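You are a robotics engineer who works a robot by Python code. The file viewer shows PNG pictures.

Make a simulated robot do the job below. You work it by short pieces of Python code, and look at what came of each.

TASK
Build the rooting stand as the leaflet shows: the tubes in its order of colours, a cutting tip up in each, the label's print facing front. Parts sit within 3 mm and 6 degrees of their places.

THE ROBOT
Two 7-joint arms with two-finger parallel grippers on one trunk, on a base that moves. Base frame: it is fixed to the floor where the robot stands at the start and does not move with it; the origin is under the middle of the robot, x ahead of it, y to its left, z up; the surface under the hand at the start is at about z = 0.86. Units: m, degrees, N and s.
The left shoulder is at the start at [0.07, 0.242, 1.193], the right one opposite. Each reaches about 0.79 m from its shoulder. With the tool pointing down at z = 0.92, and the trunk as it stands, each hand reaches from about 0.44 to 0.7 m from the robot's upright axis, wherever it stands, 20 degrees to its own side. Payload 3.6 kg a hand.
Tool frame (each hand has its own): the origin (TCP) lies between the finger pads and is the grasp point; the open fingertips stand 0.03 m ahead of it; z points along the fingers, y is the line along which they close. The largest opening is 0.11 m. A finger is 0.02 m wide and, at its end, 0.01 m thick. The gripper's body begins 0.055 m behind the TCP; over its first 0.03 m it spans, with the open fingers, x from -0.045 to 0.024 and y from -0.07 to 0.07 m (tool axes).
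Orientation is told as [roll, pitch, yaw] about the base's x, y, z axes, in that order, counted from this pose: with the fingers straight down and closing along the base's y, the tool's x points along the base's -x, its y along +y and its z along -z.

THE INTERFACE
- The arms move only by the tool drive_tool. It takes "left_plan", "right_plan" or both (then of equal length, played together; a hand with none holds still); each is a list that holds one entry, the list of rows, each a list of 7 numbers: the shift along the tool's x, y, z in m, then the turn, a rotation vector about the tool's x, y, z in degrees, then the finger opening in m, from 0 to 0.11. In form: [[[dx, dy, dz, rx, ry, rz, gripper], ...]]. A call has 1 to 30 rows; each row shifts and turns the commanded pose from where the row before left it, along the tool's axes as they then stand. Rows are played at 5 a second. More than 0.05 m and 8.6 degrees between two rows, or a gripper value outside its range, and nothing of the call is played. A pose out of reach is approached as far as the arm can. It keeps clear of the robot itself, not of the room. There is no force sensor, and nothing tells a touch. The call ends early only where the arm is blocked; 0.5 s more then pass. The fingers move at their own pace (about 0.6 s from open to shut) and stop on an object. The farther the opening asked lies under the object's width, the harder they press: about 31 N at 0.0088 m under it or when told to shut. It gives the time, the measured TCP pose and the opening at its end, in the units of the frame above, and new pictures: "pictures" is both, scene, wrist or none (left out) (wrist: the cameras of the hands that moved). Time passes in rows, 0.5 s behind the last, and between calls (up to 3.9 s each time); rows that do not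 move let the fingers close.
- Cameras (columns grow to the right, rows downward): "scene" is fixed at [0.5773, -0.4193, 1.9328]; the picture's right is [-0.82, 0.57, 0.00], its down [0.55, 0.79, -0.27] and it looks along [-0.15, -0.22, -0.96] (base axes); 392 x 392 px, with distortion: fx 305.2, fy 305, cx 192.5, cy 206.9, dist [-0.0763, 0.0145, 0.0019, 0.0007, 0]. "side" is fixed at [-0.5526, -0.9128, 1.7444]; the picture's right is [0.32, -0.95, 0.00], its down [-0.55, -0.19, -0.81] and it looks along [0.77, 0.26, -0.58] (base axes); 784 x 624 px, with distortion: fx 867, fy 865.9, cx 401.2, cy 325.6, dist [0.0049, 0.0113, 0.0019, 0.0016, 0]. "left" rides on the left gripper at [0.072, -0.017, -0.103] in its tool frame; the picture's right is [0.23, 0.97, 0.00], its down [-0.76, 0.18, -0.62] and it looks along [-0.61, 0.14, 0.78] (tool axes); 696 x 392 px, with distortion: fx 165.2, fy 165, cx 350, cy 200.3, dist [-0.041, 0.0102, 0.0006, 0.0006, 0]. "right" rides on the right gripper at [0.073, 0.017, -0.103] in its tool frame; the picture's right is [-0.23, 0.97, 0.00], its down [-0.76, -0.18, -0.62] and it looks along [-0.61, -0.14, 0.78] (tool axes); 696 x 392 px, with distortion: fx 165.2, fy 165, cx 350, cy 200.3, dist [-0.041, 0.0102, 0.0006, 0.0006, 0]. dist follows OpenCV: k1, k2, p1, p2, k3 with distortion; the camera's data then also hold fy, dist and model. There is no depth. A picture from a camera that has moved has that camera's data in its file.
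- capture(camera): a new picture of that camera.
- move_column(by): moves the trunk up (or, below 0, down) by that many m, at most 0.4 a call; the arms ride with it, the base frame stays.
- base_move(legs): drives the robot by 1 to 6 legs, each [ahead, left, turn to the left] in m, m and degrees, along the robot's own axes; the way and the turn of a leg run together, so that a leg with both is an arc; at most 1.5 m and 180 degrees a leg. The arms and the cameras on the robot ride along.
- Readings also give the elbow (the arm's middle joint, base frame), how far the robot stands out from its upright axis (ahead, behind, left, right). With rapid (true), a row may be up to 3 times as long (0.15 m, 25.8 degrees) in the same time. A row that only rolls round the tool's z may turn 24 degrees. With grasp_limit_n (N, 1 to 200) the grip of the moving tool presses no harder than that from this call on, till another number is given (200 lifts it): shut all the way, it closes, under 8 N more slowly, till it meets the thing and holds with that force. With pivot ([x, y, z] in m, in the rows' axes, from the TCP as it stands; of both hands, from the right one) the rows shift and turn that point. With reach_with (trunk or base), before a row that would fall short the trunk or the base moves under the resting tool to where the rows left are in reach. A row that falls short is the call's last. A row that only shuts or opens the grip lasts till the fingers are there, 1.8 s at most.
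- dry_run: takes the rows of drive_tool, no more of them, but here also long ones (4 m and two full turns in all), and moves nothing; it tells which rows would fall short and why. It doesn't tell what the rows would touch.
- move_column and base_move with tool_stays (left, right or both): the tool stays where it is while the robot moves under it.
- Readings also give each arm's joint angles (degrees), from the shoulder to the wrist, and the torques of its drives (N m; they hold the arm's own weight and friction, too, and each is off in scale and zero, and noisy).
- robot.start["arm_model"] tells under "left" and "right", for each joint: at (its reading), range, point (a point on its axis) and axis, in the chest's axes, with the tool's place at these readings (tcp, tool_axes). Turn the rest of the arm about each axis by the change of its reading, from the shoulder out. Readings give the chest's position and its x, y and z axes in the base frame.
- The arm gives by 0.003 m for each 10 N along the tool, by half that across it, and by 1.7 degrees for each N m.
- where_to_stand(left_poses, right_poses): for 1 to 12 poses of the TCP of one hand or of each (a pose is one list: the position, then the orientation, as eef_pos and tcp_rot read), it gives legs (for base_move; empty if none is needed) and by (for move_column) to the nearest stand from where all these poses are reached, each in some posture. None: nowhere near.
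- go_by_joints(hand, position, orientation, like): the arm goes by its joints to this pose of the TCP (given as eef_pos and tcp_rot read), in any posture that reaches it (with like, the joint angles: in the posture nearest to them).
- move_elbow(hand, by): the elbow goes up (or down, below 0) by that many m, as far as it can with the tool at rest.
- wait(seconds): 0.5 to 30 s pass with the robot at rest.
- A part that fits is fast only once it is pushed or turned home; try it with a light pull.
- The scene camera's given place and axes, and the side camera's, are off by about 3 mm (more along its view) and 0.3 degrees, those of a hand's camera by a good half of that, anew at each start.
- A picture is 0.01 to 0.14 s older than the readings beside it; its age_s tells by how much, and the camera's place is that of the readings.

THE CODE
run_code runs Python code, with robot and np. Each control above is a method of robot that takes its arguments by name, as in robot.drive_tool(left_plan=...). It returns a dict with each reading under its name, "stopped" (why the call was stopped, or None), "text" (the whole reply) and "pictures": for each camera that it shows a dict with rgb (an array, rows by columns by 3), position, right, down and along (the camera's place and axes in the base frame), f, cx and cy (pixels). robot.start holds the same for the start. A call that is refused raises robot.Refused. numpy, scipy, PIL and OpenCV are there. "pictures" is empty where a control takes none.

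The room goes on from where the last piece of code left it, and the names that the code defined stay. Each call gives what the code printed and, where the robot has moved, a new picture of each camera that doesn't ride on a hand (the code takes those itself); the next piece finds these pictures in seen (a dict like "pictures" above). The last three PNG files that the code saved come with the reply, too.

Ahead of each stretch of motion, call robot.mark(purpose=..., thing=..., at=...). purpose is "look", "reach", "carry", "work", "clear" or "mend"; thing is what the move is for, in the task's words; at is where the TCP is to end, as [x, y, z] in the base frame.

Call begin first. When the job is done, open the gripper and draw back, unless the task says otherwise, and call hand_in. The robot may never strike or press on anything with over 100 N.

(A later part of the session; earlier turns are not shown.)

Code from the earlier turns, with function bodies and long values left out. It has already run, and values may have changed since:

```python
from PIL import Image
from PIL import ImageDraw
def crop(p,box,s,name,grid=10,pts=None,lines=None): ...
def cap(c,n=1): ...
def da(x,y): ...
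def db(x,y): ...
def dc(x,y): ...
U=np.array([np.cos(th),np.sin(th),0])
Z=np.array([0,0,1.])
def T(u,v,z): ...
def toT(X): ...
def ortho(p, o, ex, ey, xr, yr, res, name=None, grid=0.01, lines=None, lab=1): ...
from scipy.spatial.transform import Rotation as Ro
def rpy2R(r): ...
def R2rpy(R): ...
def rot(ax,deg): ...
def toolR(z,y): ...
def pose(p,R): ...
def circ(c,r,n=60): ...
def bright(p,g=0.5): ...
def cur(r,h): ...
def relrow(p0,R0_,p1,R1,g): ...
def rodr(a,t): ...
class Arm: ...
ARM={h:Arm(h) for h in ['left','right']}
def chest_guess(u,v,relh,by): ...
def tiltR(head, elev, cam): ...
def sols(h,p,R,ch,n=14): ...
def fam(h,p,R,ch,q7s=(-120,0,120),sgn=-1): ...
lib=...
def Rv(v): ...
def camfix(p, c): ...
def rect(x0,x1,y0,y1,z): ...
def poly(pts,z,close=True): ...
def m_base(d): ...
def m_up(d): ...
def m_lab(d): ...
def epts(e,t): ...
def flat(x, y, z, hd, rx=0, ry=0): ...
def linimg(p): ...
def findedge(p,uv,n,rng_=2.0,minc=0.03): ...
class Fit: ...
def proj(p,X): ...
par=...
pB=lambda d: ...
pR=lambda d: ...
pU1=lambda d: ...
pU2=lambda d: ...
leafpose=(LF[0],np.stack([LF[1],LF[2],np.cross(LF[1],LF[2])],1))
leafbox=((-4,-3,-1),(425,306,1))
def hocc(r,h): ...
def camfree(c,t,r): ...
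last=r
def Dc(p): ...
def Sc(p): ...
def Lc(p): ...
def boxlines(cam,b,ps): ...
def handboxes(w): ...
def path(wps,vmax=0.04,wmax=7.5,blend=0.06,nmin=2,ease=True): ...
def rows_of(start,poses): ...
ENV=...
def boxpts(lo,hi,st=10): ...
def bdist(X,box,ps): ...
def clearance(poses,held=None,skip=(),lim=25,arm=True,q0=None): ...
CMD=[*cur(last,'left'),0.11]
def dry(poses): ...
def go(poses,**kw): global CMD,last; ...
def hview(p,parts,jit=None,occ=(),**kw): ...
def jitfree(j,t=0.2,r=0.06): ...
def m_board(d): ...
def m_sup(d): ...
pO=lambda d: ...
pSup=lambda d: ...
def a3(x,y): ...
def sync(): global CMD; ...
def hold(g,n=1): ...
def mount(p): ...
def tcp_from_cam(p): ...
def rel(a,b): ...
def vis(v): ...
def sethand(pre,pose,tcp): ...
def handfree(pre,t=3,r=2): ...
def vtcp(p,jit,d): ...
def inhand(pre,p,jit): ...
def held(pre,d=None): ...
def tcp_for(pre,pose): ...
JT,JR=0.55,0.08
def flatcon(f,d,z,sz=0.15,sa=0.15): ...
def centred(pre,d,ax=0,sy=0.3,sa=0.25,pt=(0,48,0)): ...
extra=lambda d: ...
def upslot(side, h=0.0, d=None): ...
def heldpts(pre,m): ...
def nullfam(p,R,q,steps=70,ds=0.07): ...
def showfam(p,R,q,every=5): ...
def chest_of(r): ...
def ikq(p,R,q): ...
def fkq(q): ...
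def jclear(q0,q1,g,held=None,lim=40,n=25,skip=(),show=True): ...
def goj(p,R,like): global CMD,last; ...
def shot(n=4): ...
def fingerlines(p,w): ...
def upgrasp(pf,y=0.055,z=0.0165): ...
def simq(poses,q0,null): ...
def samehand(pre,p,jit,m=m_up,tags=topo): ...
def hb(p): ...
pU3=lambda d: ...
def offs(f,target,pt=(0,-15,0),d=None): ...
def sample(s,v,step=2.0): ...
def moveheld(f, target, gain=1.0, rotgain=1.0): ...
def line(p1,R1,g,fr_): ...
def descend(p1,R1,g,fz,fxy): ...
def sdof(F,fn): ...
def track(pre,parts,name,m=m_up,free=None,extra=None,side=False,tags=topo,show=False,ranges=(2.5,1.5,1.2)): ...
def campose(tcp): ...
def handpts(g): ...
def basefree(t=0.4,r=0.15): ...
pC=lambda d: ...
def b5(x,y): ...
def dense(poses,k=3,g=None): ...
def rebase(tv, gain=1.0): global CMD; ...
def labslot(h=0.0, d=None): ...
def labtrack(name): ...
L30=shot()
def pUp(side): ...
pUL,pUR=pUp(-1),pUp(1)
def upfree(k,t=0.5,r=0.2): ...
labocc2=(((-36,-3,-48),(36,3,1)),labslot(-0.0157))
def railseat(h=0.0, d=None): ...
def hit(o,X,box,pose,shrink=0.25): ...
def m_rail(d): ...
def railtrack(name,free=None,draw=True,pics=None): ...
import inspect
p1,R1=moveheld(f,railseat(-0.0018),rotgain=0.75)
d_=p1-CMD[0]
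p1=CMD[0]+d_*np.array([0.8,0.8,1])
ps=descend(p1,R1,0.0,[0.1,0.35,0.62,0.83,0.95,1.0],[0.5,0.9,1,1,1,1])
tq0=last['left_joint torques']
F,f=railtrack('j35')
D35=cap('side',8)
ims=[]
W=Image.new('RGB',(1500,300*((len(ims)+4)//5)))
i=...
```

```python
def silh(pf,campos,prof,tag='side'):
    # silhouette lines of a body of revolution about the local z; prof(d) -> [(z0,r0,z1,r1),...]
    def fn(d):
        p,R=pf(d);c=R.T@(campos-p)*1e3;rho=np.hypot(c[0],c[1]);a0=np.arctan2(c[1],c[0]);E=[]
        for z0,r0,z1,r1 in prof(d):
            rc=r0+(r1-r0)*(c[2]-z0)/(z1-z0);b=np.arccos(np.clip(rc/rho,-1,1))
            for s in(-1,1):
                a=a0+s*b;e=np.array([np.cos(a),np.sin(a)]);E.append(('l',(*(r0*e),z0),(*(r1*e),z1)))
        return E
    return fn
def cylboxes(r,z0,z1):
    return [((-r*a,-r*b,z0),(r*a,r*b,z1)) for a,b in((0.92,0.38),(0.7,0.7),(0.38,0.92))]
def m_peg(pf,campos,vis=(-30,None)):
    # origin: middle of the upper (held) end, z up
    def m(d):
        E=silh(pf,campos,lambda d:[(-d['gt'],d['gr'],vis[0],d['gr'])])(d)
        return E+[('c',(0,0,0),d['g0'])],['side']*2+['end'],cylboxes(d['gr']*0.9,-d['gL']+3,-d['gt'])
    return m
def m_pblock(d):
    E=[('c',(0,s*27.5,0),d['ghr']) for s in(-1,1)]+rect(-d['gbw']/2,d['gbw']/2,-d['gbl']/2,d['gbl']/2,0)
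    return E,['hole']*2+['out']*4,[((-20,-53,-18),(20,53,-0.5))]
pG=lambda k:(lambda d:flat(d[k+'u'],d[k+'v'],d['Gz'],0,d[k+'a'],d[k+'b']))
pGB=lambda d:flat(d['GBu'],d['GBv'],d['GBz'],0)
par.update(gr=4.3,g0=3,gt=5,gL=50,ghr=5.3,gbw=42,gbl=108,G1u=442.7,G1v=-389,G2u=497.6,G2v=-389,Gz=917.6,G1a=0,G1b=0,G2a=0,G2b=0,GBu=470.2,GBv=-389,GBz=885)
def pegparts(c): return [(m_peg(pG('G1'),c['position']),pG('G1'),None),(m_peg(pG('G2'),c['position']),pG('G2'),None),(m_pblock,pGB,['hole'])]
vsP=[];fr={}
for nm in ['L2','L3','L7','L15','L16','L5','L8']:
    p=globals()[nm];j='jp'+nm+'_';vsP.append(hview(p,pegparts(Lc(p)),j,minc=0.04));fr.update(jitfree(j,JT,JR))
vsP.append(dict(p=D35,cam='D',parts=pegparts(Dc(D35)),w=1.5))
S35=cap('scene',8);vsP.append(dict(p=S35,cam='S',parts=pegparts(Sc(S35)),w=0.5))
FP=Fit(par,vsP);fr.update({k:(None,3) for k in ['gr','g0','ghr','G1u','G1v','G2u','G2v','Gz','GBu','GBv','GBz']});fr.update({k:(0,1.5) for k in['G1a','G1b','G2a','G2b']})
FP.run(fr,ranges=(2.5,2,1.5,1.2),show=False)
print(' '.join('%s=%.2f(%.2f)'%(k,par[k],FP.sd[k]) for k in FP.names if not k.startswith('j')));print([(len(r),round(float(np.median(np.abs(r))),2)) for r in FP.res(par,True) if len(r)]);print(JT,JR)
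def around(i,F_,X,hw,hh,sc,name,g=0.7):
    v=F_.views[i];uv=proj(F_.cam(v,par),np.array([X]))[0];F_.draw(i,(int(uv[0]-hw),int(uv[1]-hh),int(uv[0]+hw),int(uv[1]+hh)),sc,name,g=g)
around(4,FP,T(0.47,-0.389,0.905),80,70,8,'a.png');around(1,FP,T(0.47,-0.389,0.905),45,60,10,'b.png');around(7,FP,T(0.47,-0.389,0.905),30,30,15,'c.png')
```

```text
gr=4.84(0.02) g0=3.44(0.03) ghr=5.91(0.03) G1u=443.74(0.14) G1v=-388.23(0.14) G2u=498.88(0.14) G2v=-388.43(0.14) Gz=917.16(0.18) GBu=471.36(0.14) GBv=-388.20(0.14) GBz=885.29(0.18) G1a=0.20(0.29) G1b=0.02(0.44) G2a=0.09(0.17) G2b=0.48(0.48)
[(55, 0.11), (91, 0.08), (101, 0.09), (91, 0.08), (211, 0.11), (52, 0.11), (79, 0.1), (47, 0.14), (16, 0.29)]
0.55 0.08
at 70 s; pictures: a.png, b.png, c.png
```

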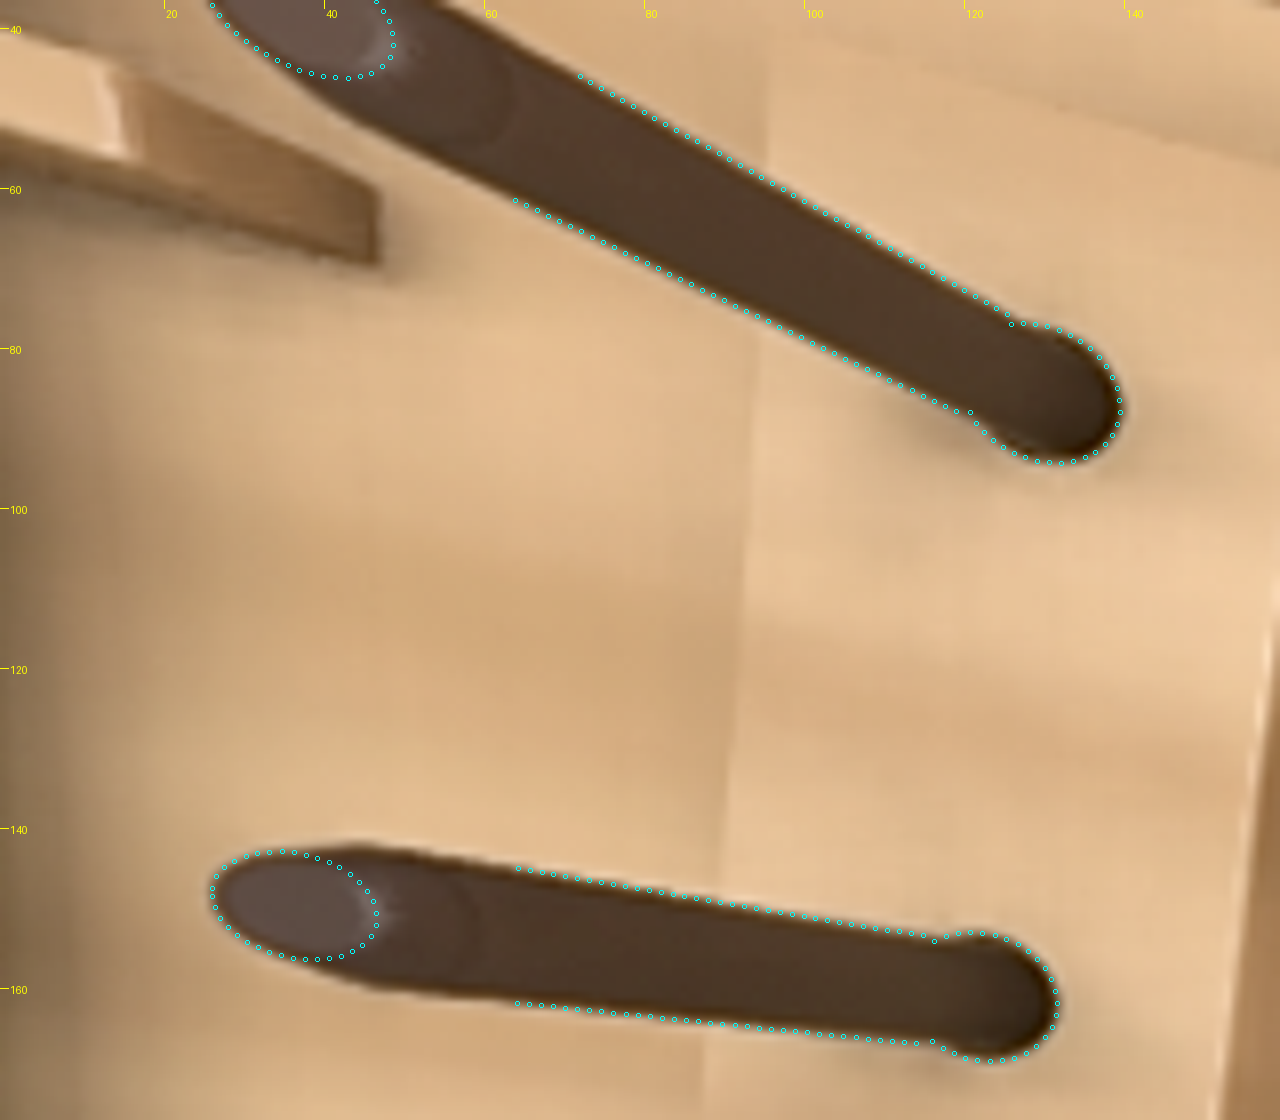

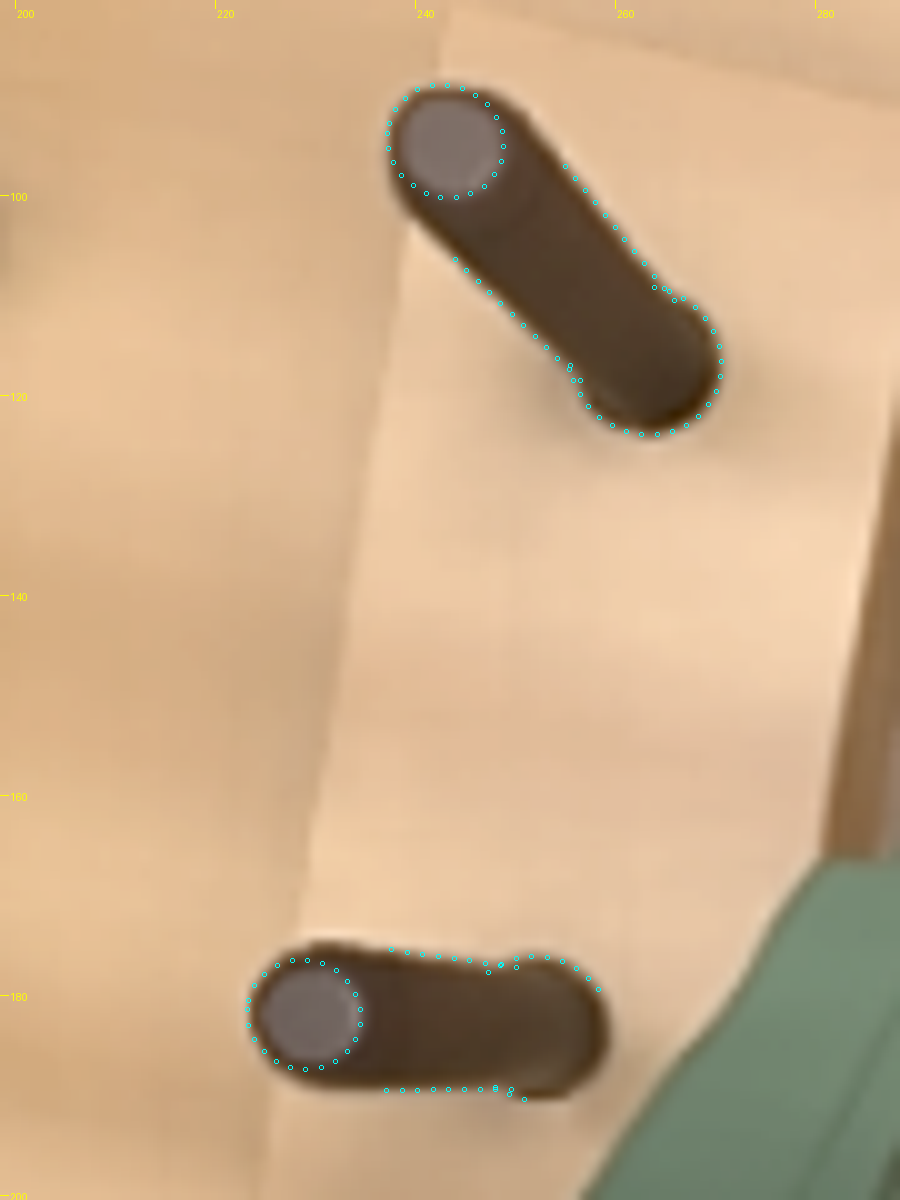

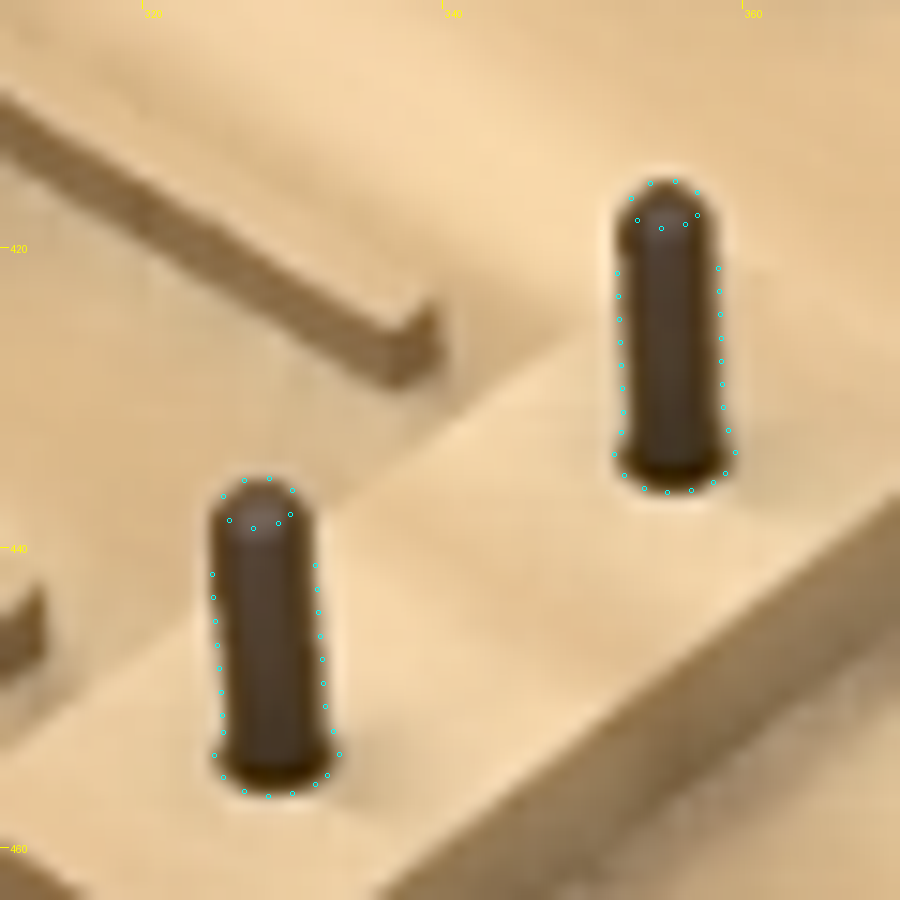

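```python
par['gt']=3.0
B0=pB(par)[1];Bx=B0[:,0];By=B0[:,1]
def peghand(e,below=4.7,back=8.0):
    # peg frame in the tool frame: origin = held end, local z points from the free end to the held end
    e=np.radians(e);d=np.array([np.sin(e),0,np.cos(e)]);up=np.array([np.cos(e),0,-np.sin(e)])
    o=np.array([-10,0,30.])+up*below-d*back
    z=-d;y=np.array([0,1.,0]);return o*1e-3,np.stack([np.cross(y,z),y,z],1)
def holepos(side,d=None):
    d=d or par;p,R=(pUL if side<0 else pUR)(d);return p+R@np.array([0,d['uh']+d['ph'],0])*1e-3
def placepose(side,e,out=0.0):
    R=tiltR(Bx,e,'up');o,_=peghand(e);return holepos(side)-Bx*(0.025+out)-R@o,R
def pickpose(k,e,hd,up=0.0):
    R=tiltR(rot(Z,hd)@U,90-e,'down');o,_=peghand(e);return pG(k)(par)[0]+Z*up-R@o,R
q0=np.array(last['left_joint angles']);print(q0)
for e in(30,35,45):
    print('e',e,peghand(e)[0]*1e3)
    for side,out in((-1,0.04),(-1,0),(1,0.04),(1,0)):
        p,R=placepose(side,e,out);ps=path([CMD,(CMD[0]+Z*0.1,CMD[1],0),(*pickpose('G2',e,180,0.05),0),(p+Z*0.06,R,0),(p,R,0)])
        print('  place',side,out,simq(ps,q0,0.03))
for hd in(90,120,150,180,210,240,270):
    p,R=pickpose('G2',30,hd);ps=path([CMD,(CMD[0]+Z*0.06,CMD[1],0),(p+Z*0.05,R,0),(p,R,0)]);r=simq(ps,q0,0.03);print(hd,len(ps),r,'turn to place %.0f'%np.degrees(Ro.from_matrix(R@placepose(1,30)[1].T).magnitude()))
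```

```text
[ -41.1   86.4   49.1   59.1  122.6 -107.8  -12.5]
e 30 [-9.9297  0.     20.7218]
  place -1 0.04 (array([  12.,   67.,  120.,   33.,  115., -164., -172.]), 0, np.float64(0.1408), array([ 0.53, -0.01,  1.09]))
  place -1 0 (array([  19.,   60.,  104.,   45.,  123., -164., -172.]), 0, np.float64(0.1068), array([ 0.53, -0.04,  1.06]))
  place 1 0.04 (array([  44.,   44.,   78.,   61.,   90., -142., -172.]), 0, np.float64(0.1471), array([ 0.54, -0.15,  1.03]))
  place 1 0 (array([  41.,   44.,   69.,   59.,   90., -128., -172.]), 0, np.float64(0.1625), array([ 0.54, -0.15,  1.03]))
e 35 [-10.7386   0.      20.751 ]
  place -1 0.04 (array([  10.,   64.,  110.,   40.,  122., -164., -172.]), 0, np.float64(0.1205), array([ 0.53, -0.01,  1.08]))
  place -1 0 (array([  19.,   59.,  100.,   50.,  123., -164., -172.]), 0, np.float64(0.0961), array([ 0.53, -0.04,  1.06]))
  place 1 0.04 (array([  42.,   45.,   73.,   62.,   90., -141., -172.]), 0, np.float64(0.1364), array([ 0.54, -0.15,  1.03]))
  place 1 0 (array([  39.,   45.,   64.,   60.,   90., -127., -172.]), 0, np.float64(0.1499), array([ 0.54, -0.14,  1.03]))
e 45 [-12.3335   0.      21.0197]
  place -1 0.04 (array([   9.,   61.,   99.,   49.,  123., -164., -172.]), 0, np.float64(0.0959), array([ 0.53, -0.02,  1.07]))
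  place -1 0 (array([  17.,   58.,   91.,   56.,  120., -164., -172.]), 0, np.float64(0.0781), array([ 0.53, -0.04,  1.05]))
  place 1 0.04 (array([  39.,   48.,   63.,   62.,   90., -139., -172.]), 0, np.float64(0.1143), array([ 0.55, -0.13,  1.04]))
  place 1 0 (array([  38.,   49.,   53.,   60.,   90., -126., -172.]), 0, np.float64(0.1249), array([ 0.55, -0.13,  1.04]))
90 27 (array([-46., 147.,   3., 107., 163., -55., 172.]), 0, np.float64(0.1115), array([ 0.53, -0.28,  1.33])) turn to place 91
120 27 (array([ -63.,  132.,   43.,   97.,  149.,  -97., -117.]), 3, np.float64(0.0), array([ 0.57, -0.24,  1.25])) turn to place 91
150 23 (array([ -60.,  124.,   40.,   97.,  153.,  -88., -102.]), 6, np.float64(0.0), array([ 0.58, -0.2 ,  1.24])) turn to place 98
180 19 (array([-53., 114.,  33., 103., 150., -75., -86.]), 12, np.float64(0.0), array([ 0.59, -0.14,  1.24])) turn to place 111
210 16 (array([-36., 103.,  18., 114., 137., -59., -62.]), 25, np.float64(0.0), array([ 0.58, -0.08,  1.23])) turn to place 128
240 15 (array([-13.,  65.,  15., 126., 108., -86.,  -9.]), 16, np.float64(0.0), array([ 0.52, -0.  ,  1.07])) turn to place 148
270 15 (array([-18.,  59.,  18., 138.,  86., -86.,  29.]), 4, np.float64(0.0), array([0.49, 0.01, 1.05])) turn to place 169
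at 70 s; pictures: none, as the robot has not moved
```

```python
A=ARM['left']
def allsol(p,R,n=40,seed=0):
    rg=np.random.default_rng(seed);lo,hi=np.array(robot.start['arm_model']['left']['range']).T;out=[]
    for i in range(n):
        q=rg.uniform(lo+10,hi-10);q[:4]=np.array([-10,70,50,70])+rg.normal(0,20,4)
        q,e=ikq(p,R,np.clip(q,lo+3,hi-3))
        if e<1e-3:out.append(np.r_[q,min((q-lo).min(),(hi-q).min()),toT(fkq(q)[2][3])[2]])
    return np.array(out)
def showsol(name,p,R):
    S_=allsol(p,R);print(name)
    for fam_ in(-1,1):
        s=S_[np.sign(S_[:,5])==fam_] if len(S_) else []
        if len(s):
            s=s[np.argsort(s[:,8])];s=s[s[:,7]>8]
            for i in sorted(set(np.linspace(0,len(s)-1,3).astype(int))) if len(s) else []:print('   ',s[i,:7].round(),'m %.0f el %.2f'%(s[i,7],s[i,8]))
for e in(30,40):
  for side,out in((-1,0.04),(1,0)):showsol('place e%d %d'%(e,side),*placepose(side,e,out))
for hd in(0,45,90,-45,-90):showsol('pick %d'%hd,*pickpose('G2',30,hd))
showsol('tube',T(0.693,-0.544,0.99),tiltR(U,40,'up'));showsol('tubeplace',pB(par)[0]+Z*0.11,tiltR(By,40,'up'))
```

```text
place e30 -1
    [  -6.   59.  103.   41.  124. -148.  150.] m 16 el 1.07
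    [  -0.   60.  107.   41.  121. -154.  154.] m 10 el 1.07
    [ -42.   59.   81.   41.  154. -114.  128.] m 10 el 1.10
    [ -17.   58.   97.   41. -150.  136. -138.] m 14 el 1.07
    [ -39.   59.   83.   41. -106.  116. -128.] m 27 el 1.10
    [ -54.   60.   73.   41.  -78.  106. -127.] m 12 el 1.13
place e30 1
    [  29.   48.   60.   59.  100. -116.  149.] m 23 el 1.02
    [  15.   54.   51.   59.  112. -100.  146.] m 26 el 1.03
    [  80.   40.   99.   59.   33. -140.  127.] m 24 el 1.12
    [  27.   49.   59.   59. -153.  114. -106.] m 11 el 1.02
    [ -8.  66.  40.  59. -90.  78. -89.] m 57 el 1.08
    [ -55.   80.   49.   59.  -40.   59. -100.] m 11 el 1.16
place e40 -1
    [   0.   59.  100.   49.  120. -156.  160.] m 8 el 1.06
    [ -35.   58.   87.   49.  137. -120.  139.] m 27 el 1.09
    [ -56.   59.   79.   49.  154. -103.  127.] m 10 el 1.13
    [ -24.   58.   91.   49. -144.  130. -129.] m 20 el 1.07
    [ -39.   58.   85.   49. -116.  116. -121.] m 27 el 1.10
    [ -52.   59.   81.   49.  -96.  106. -118.] m 14 el 1.12
place e40 1
    [  30.   51.   53.   60.   97. -118.  156.] m 16 el 1.04
    [ -8.  71.  36.  60. 129. -80. 143.] m 29 el 1.10
    [-51.  82.  52.  60. 154. -64. 128.] m 10 el 1.17
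    [  11.   61.   41.   60. -126.   97.  -88.] m 38 el 1.06
    [-10.  72.  36.  60. -94.  79. -82.] m 56 el 1.11
    [-42.  81.  46.  60. -66.  65. -85.] m 24 el 1.16
pick 0
pick 45
pick 90
pick -45
pick -90
tube
    [  47.   -1.   10.   86.  -10. -106. -108.] m 22 el 0.97
    [  56.   35.  -38.   86.   47. -128.  -59.] m 36 el 1.04
    [  65.   42.  -54.   86.   58. -125.  -50.] m 39 el 1.07
    [ 47.  13.  -6.  86. 112. 118.  10.] m 36 el 0.98
    [ 51. -12.  24.  86.  97.  92.   2.] m 11 el 0.99
    [ 59.  38. -43.  86. 141. 127.  34.] m 23 el 1.05
tubeplace
    [  28.   25.   52.  101.   14. -101. -134.] m 38 el 0.94
    [-29.  66.  42. 101.  53. -95. -77.] m 37 el 1.10
    [111.  13. 115. 101. -31. -33. 110.] m 32 el 1.25
    [ 37.  19.  58. 101. 127.  96. -25.] m 37 el 0.95
    [  4.  44.  40. 101. 151. 106.  11.] m 13 el 0.98
    [  3.  45.  40. 101. 152. 105.  12.] m 12 el 0.99
at 70 s; pictures: none, as the robot has not moved
```

```python
print(ENV['upLt'],ENV['pegs'])
ENV['rail']=(((-130,-30,-12),(130,30,0)),railseat(0))
E_=32;HD=218
pp,Rp=pickpose('G2',E_,HD)
up1=(CMD[0]+Z*0.05,CMD[1],0.078)
via=(pp-Rp[:,2]*0.05+Z*0.05,Rp,0.03)
pre=(pp-Rp[:,2]*0.012+Z*0.004,Rp,0.03)
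psA=[(CMD[0]+Z*0.001,CMD[1],0.078)]
ps=path([psA[0],up1,via,pre],vmax=0.042,wmax=7.8,blend=0.035)
gs=[0.078]*3+[0.03]*100
ps=[(p,R,g) for (p,R,_),g in zip(ps,gs)]
for p,R,g in ps:print((toT(p)*1e3).round(0),g)
clearance(dense(psA+ps),lim=22);print(simq(psA+ps,q0,0.03));dry(psA+ps)
```

```text
(((-15, 80, -6), (15, 120, 6)), (array([ 0.7274, -0.3505,  0.8823]), array([[-0.9942,  0.    ,  0.1076],
       [ 0.1076,  0.    ,  0.9942],
       [ 0.    ,  1.    , -0.    ]]))) (((383, 436, 860), (394, 503, 918)), (array([0., 0., 0.]), array([[-0.3746,  0.9272,  0.    ],
       [-0.9272, -0.3746,  0.    ],
       [ 0.    ,  0.    ,  1.    ]])))
[ 825. -130. 1002.] 0.078
[ 817. -136. 1031.] 0.078
[ 790. -157. 1032.] 0.078
[ 762. -180. 1031.] 0.03
[ 733. -202. 1030.] 0.03
[ 705. -225. 1029.] 0.03
[ 676. -248. 1027.] 0.03
[ 648. -270. 1026.] 0.03
[ 619. -293. 1025.] 0.03
[ 591. -316. 1024.] 0.03
[ 562. -339. 1023.] 0.03
[ 537. -358. 1015.] 0.03
[ 527. -366.  982.] 0.03
[ 522. -371.  955.] 0.03
[ 519. -372.  943.] 0.03
rows 48 near: {('fing', 'rail'): (6.9, 0), ('fing', 'pegs'): (9.1, 47)}
 min margin 23, max err 0.0000, end q [ -2.  77.   2. 116. 127. -85. -37.]
(array([-19.,  95.,   6., 116., 133., -63., -51.]), 23, np.float64(0.0), array([ 0.57, -0.04,  1.21]))
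dry: every row is in reach
at 70 s; pictures: scene, side
```

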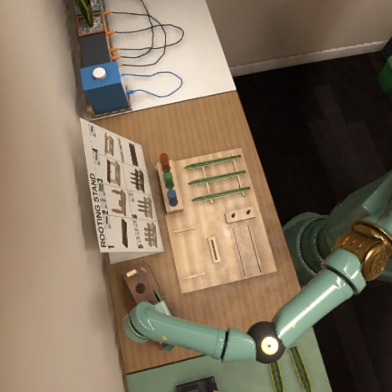

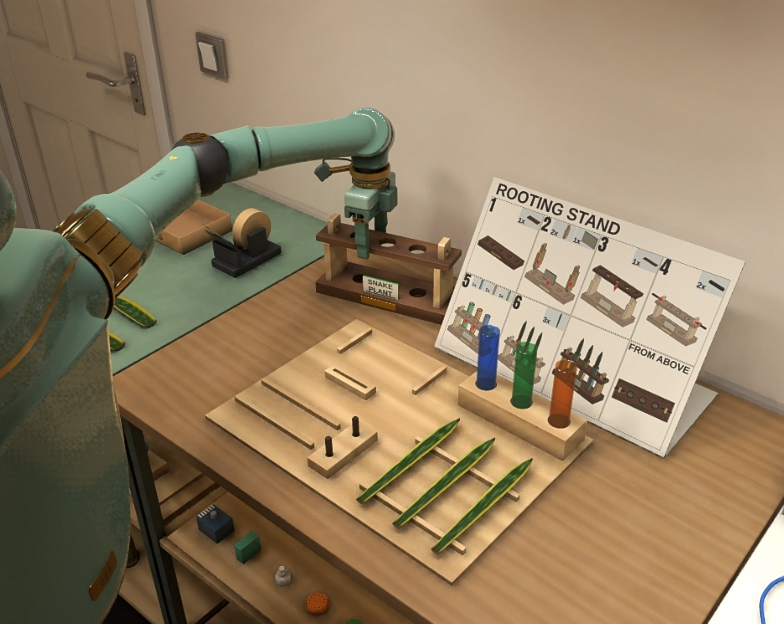

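```python
p_=CMD[0].copy();R_=CMD[1]
psA=[(p_+Z*0.0005,R_,0.078),(p_+Z*0.002,R_,0.078),(p_+Z*0.018,R_,0.078),(p_+Z*0.044,R_,0.078)]
robot.mark(purpose='clear',thing='top rail',at=[float(x) for x in psA[-1][0]])
go(psA)
L36=shot();D36=cap('side',6)
pre=(pp-Rp[:,2]*0.010+Z*0.004,Rp,0.03)
ps=path([CMD,(via[0]+Z*0.005,Rp,0.03),pre],vmax=0.042,wmax=7.8,blend=0.05)
ps=[(p,R,0.078 if i<1 else 0.03) for i,(p,R,_) in enumerate(ps)]
clearance(dense(ps),lim=22)
robot.mark(purpose='reach',thing='peg',at=[float(x) for x in pp])
go(ps)
L37=shot();D37=cap('side',6)
crop(bright(L37,0.7),(200,40,520,260),4,'a.png');crop(D37,(305,195,470,325),8,'b.png');crop(bright(L36,0.7),(200,0,520,260),4,'c.png')
```

```text
t=71.2 stopped: None | tcpT [ 826.1 -124.8 1030.4] err [1.5 5.  2.8] [-0.05  0.   -0.16] w 0.0784 q [-36.6, 86.9, 54.4, 58.8, 124.0, -120.0, -6.4] tq [3.2, 19.87, 7.6, 1.16, 0.14, 0.04, 0.0] el [ 0.56 -0.02  1.18] chest z 1.1971
rows 42 near: {('fing', 'rail'): (21.8, 5), ('fing', 'pegs'): (7.7, 41)}
 min margin 23, max err 0.0000, end q [ -2.  77.   1. 116. 127. -84. -37.]
t=74.5 stopped: None | tcpT [ 521.  -369.2  941.2] err [ 2.4  3.8 -0.6] [ 0.13 -0.03  0.05] w 0.0297 q [-32.8, 90.0, 23.5, 116.3, 131.1, -68.3, -47.6] tq [4.98, 12.63, 9.05, 1.64, 0.4, 0.27, 0.05] el [ 0.56 -0.03  1.18] chest z 1.1961
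at 74 s; pictures: scene, side, a.png, b.png, c.png
```

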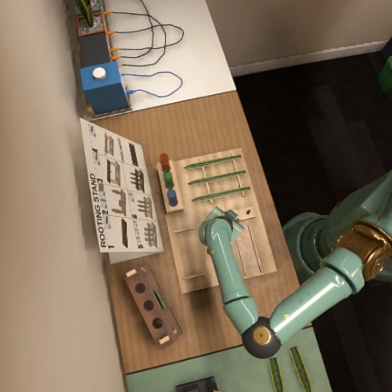

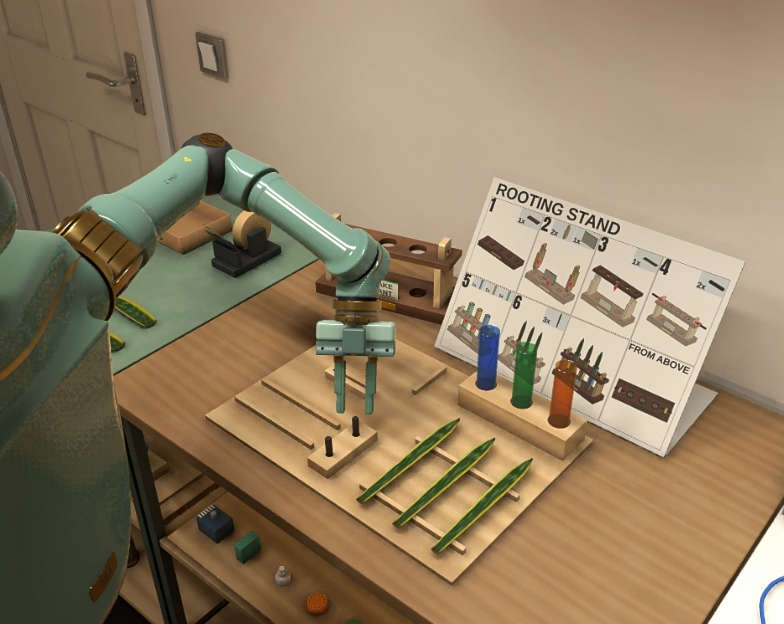

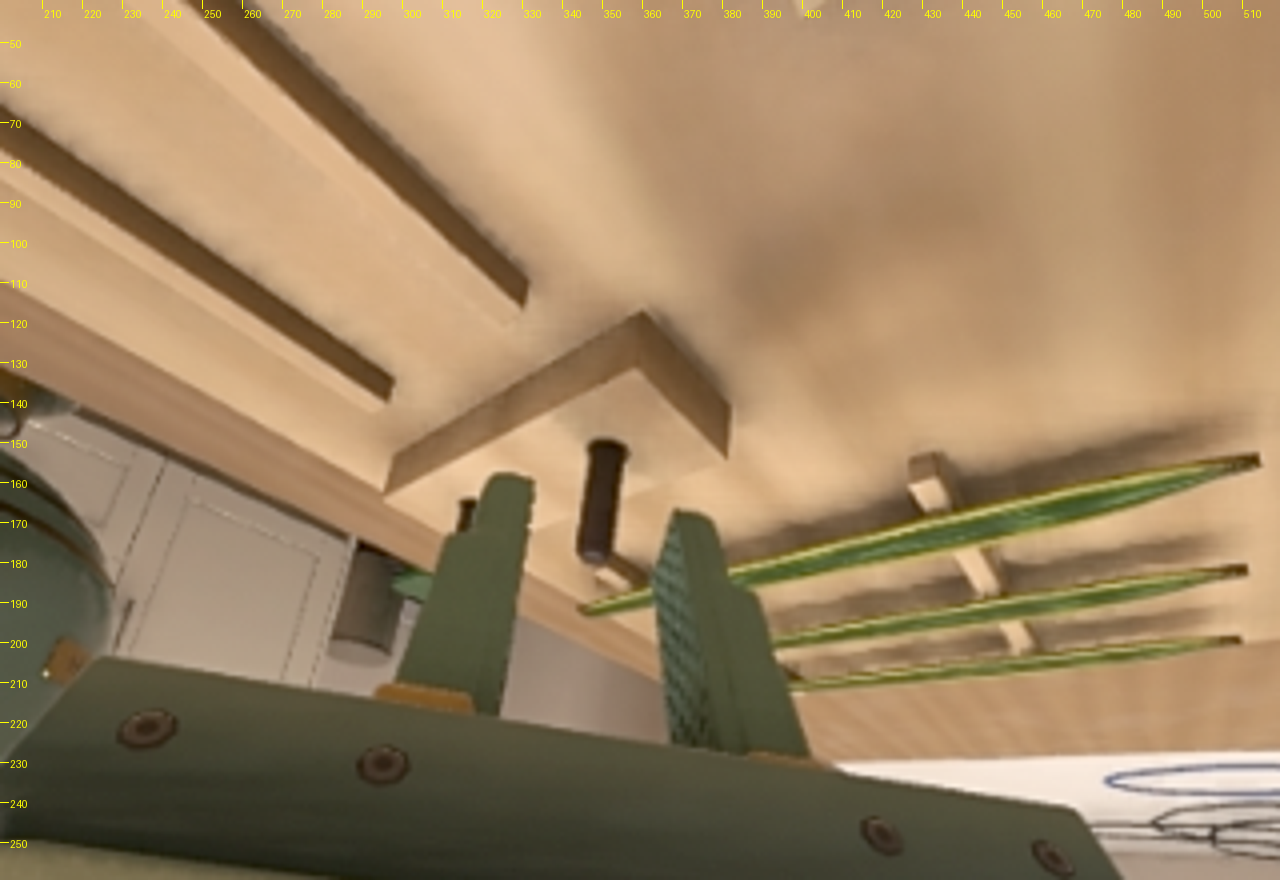

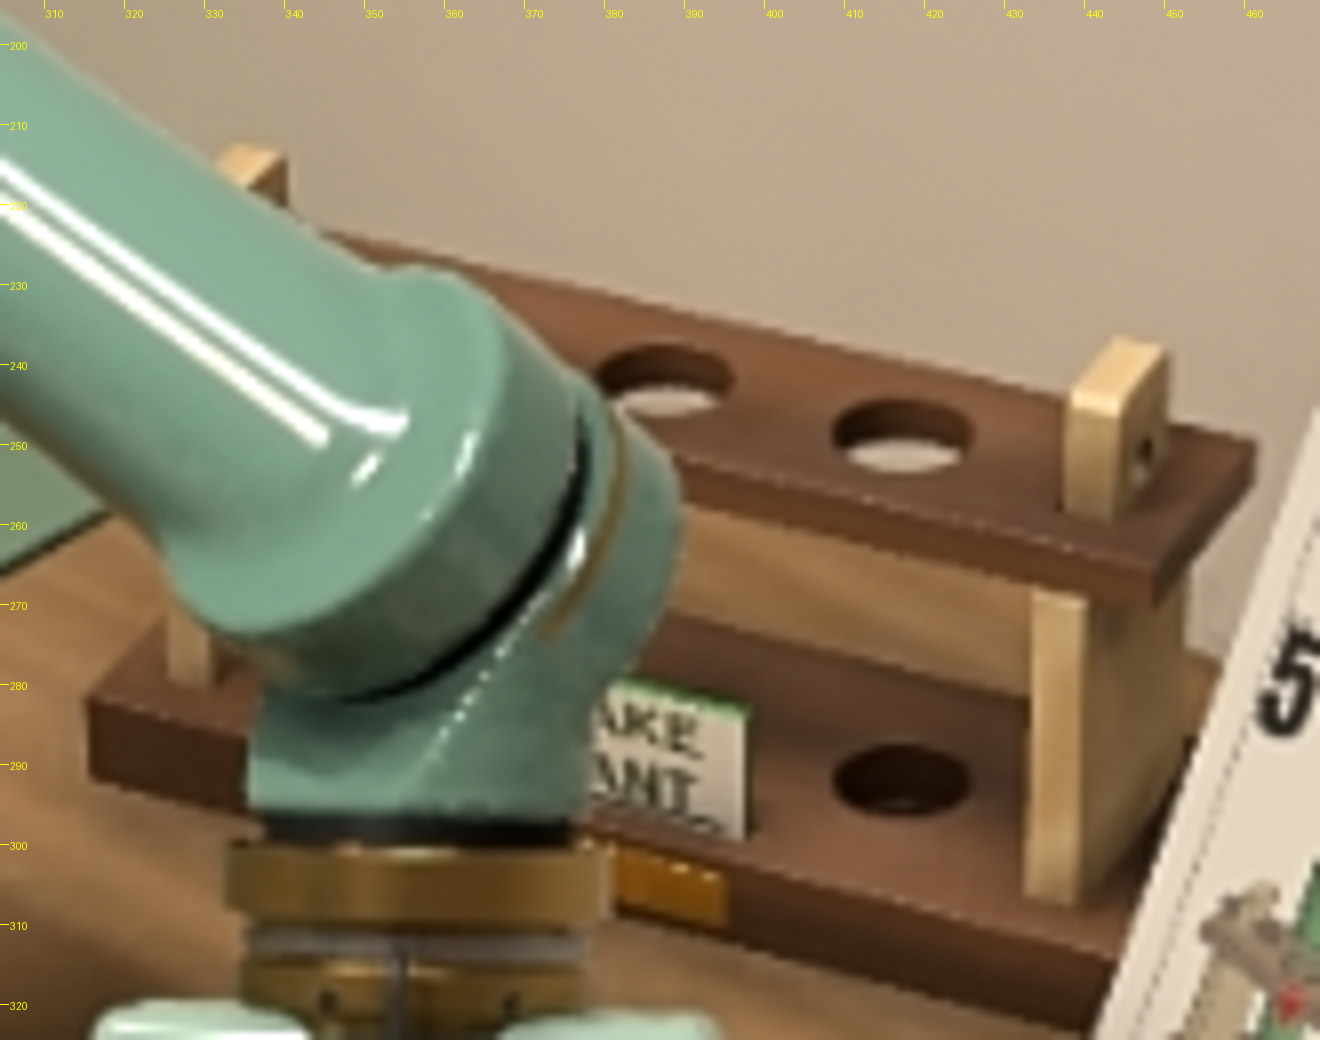

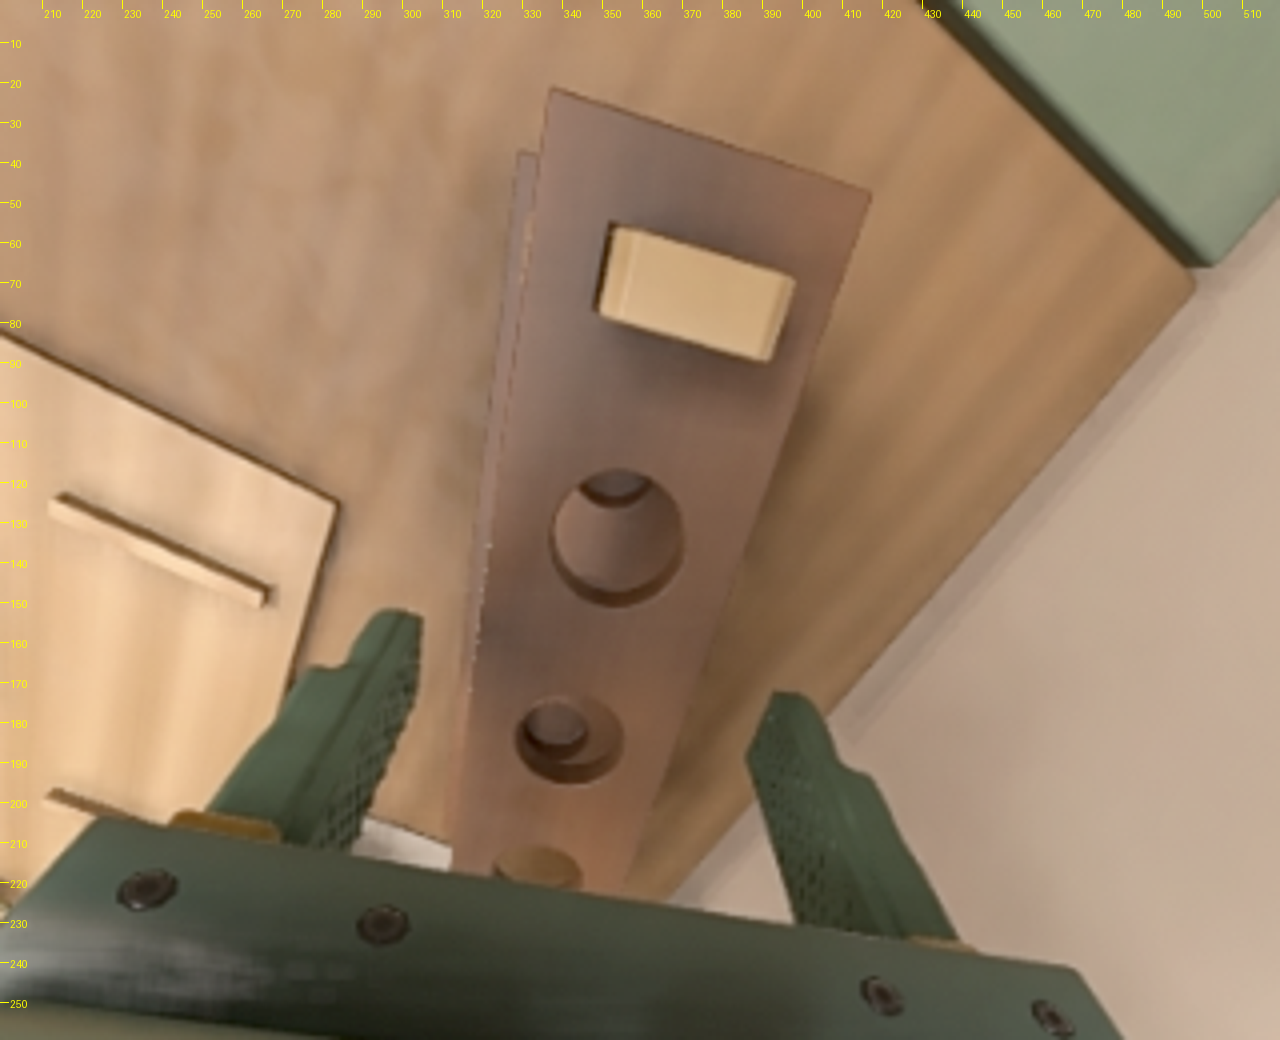

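```python
def m_pblock(d):
    E=[('c',(0,s*27.55,0),d['ghr']) for s in(-1,1)]+rect(-d['gbw']/2,d['gbw']/2,-d['gbl']/2,d['gbl']/2,0)+rect(-d['gbw']/2,d['gbw']/2,-d['gbl']/2,d['gbl']/2,-d['gbh'])
    return E,['hole']*2+['out']*4+['bot']*4,[((-d['gbw']/2,-d['gbl']/2,-d['gbh']),(d['gbw']/2,d['gbl']/2,-0.05))]
par['gbh']=19
def pegparts(c,ks=('G1','G2'),bt=None): return [(m_peg(pG(k),c['position']),pG(k),None) for k in ks]+[(m_pblock,pGB,bt)]
vsP=[];fr={}
for nm in ['L2','L3','L7','L15','L16','L5','L8','L37']:
    p=globals()[nm];j='jp'+nm+'_';vsP.append(hview(p,pegparts(Lc(p),bt=None if nm=='L37' else ['hole']),j,minc=0.04));fr.update(jitfree(j,JT,JR))
vsP.append(dict(p=D35,cam='D',parts=pegparts(Dc(D35)),w=1.5))
FP=Fit(par,vsP);fr.update({k:(None,3) for k in ['gr','g0','ghr','G1u','G1v','G2u','G2v','Gz','GBu','GBv','GBz','gbw','gbl','gbh']});fr.update({k:(0,1.5) for k in['G1a','G1b','G2a','G2b']})
FP.run(fr,ranges=(3,2,1.5,1.2),show=False)
print(' '.join('%s=%.2f(%.2f)'%(k,par[k],FP.sd[k]) for k in FP.names if not k.startswith('j') or 'L37' in k));print([(len(r),round(float(np.median(np.abs(r))),2)) for r in FP.res(par,True) if len(r)])
around(7,FP,T(0.49,-0.389,0.9),55,45,11,'a.png')
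tv=vtcp(L37,'jpL37_',par);print('seen-cmd',toT(tv[0]-CMD[0])*1e3,toT(np.degrees(Ro.from_matrix(tv[1]@CMD[1].T).as_rotvec())))
print('peg top in tool',tv[1].T@(pG('G2')(par)[0]-tv[0])*1e3,'wanted',peghand(E_)[0]*1e3)
# the stand after release
def pRail(d):
    p,R=railseat(0,d);return p+R@np.array([d['TRx'],d['TRy'],d['TRz']])*1e-3,R@Rv(np.radians([0,0,d['TRc']]))
par.update(TRx=0.,TRy=0.,TRz=0.,TRc=0.)
print(basefree, upfree)
```

```text
jpL37_0=0.31(0.23) jpL37_1=-0.55(0.29) jpL37_2=0.39(0.37) jpL37_3=0.01(0.07) jpL37_4=0.05(0.07) jpL37_5=-0.02(0.07) gr=4.84(0.02) g0=3.44(0.03) ghr=5.90(0.03) G1u=443.69(0.13) G1v=-388.27(0.14) G2u=498.85(0.13) G2v=-388.47(0.13) Gz=917.12(0.17) GBu=471.29(0.12) GBv=-388.37(0.12) GBz=885.03(0.16) gbw=40.03(0.13) gbl=105.04(0.19) gbh=17.37(0.12) G1a=0.12(0.29) G1b=-0.14(0.44) G2a=0.12(0.17) G2b=0.22(0.39)
[(57, 0.11), (94, 0.08), (106, 0.09), (96, 0.08), (224, 0.1), (53, 0.11), (82, 0.1), (151, 0.09), (163, 0.09)]
seen-cmd [2.3491 3.9755 0.5684] [-0.0743 -0.0085  0.1872]
peg top in tool [-11.479    1.5745  36.9437] wanted [-10.2535   0.      20.725 ]
<function basefree at 0x7f96e2dbea20> <function upfree at 0x7f96e2bd0ae0>
at 74 s; pictures: a.png
```

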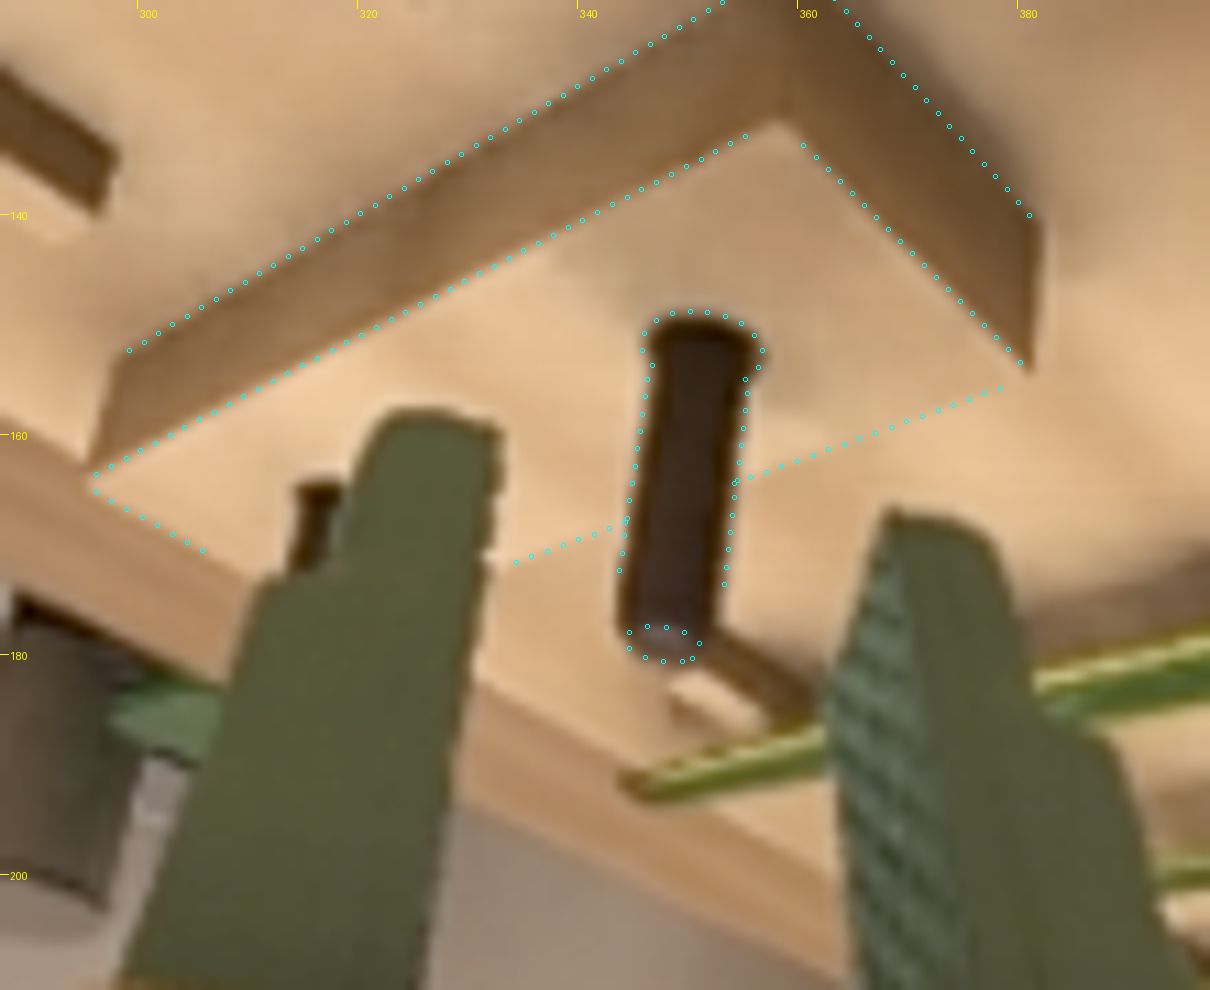

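```python
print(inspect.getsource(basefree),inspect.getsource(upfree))
def fl(p,w,cam=None,tcp=None):
    bx=[((-10,w*500,5),(10,w*500+10,30)),((-10,-w*500-10,5),(10,-w*500,30))]
    return sum([boxlines(cam or Lc(p),b,tcp or p['ctcp']) for b in bx],[])
crop(bright(L37,0.6),(305,145,395,215),14,'a.png',lines=fl(L37,L37['w']))
crop(D37,(325,375,385,435),18,'b.png',lines=fl(L37,L37['w'],Dc(D37),tv))
def standparts(): return [(m_rail,pRail,None),(m_up,pUL,None),(m_up,pUR,None),(m_base,pB,['out','bot','hole'])]
v36=hview(L36,standparts(),'j36_',minc=0.02,gfull=0.07,occ=[labocc2]);d36=dict(p=D36,cam='D',parts=standparts(),occ=hb(L36)+[(leafbox,leafpose),labocc2])
old={k:par[k] for k in par}
FS=Fit(par,[v36,d36]);FS.run({**jitfree('j36_',JT,JR),**{k:(0,1.0) for k in('TRx','TRy','TRz')},'TRc':(0,0.4),**{k:(None,0.3) for k in('Bu','Bv','ULx','ULy','URx','URy')},'Bh':(None,0.1),**{k:(None,0.3) for k in('ULa','ULb','URa','URb','ULc','URc')}},ranges=(2,1.5,1.2))
FS.draw(1,(305,195,470,325),8,'c.png')
```

```text
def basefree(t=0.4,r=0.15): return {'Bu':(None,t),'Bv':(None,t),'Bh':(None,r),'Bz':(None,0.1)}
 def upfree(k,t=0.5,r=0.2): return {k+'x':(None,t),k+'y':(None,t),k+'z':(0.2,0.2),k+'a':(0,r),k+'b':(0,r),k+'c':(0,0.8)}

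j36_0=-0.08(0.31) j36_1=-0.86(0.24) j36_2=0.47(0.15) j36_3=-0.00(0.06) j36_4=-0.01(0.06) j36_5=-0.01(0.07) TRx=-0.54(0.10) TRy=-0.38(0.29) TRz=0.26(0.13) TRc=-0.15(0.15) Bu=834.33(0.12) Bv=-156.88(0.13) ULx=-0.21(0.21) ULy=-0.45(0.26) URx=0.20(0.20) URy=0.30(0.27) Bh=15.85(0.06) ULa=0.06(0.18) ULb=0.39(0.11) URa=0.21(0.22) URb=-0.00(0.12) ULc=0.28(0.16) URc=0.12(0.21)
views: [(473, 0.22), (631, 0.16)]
at 74 s; pictures: a.png, b.png, c.png
```

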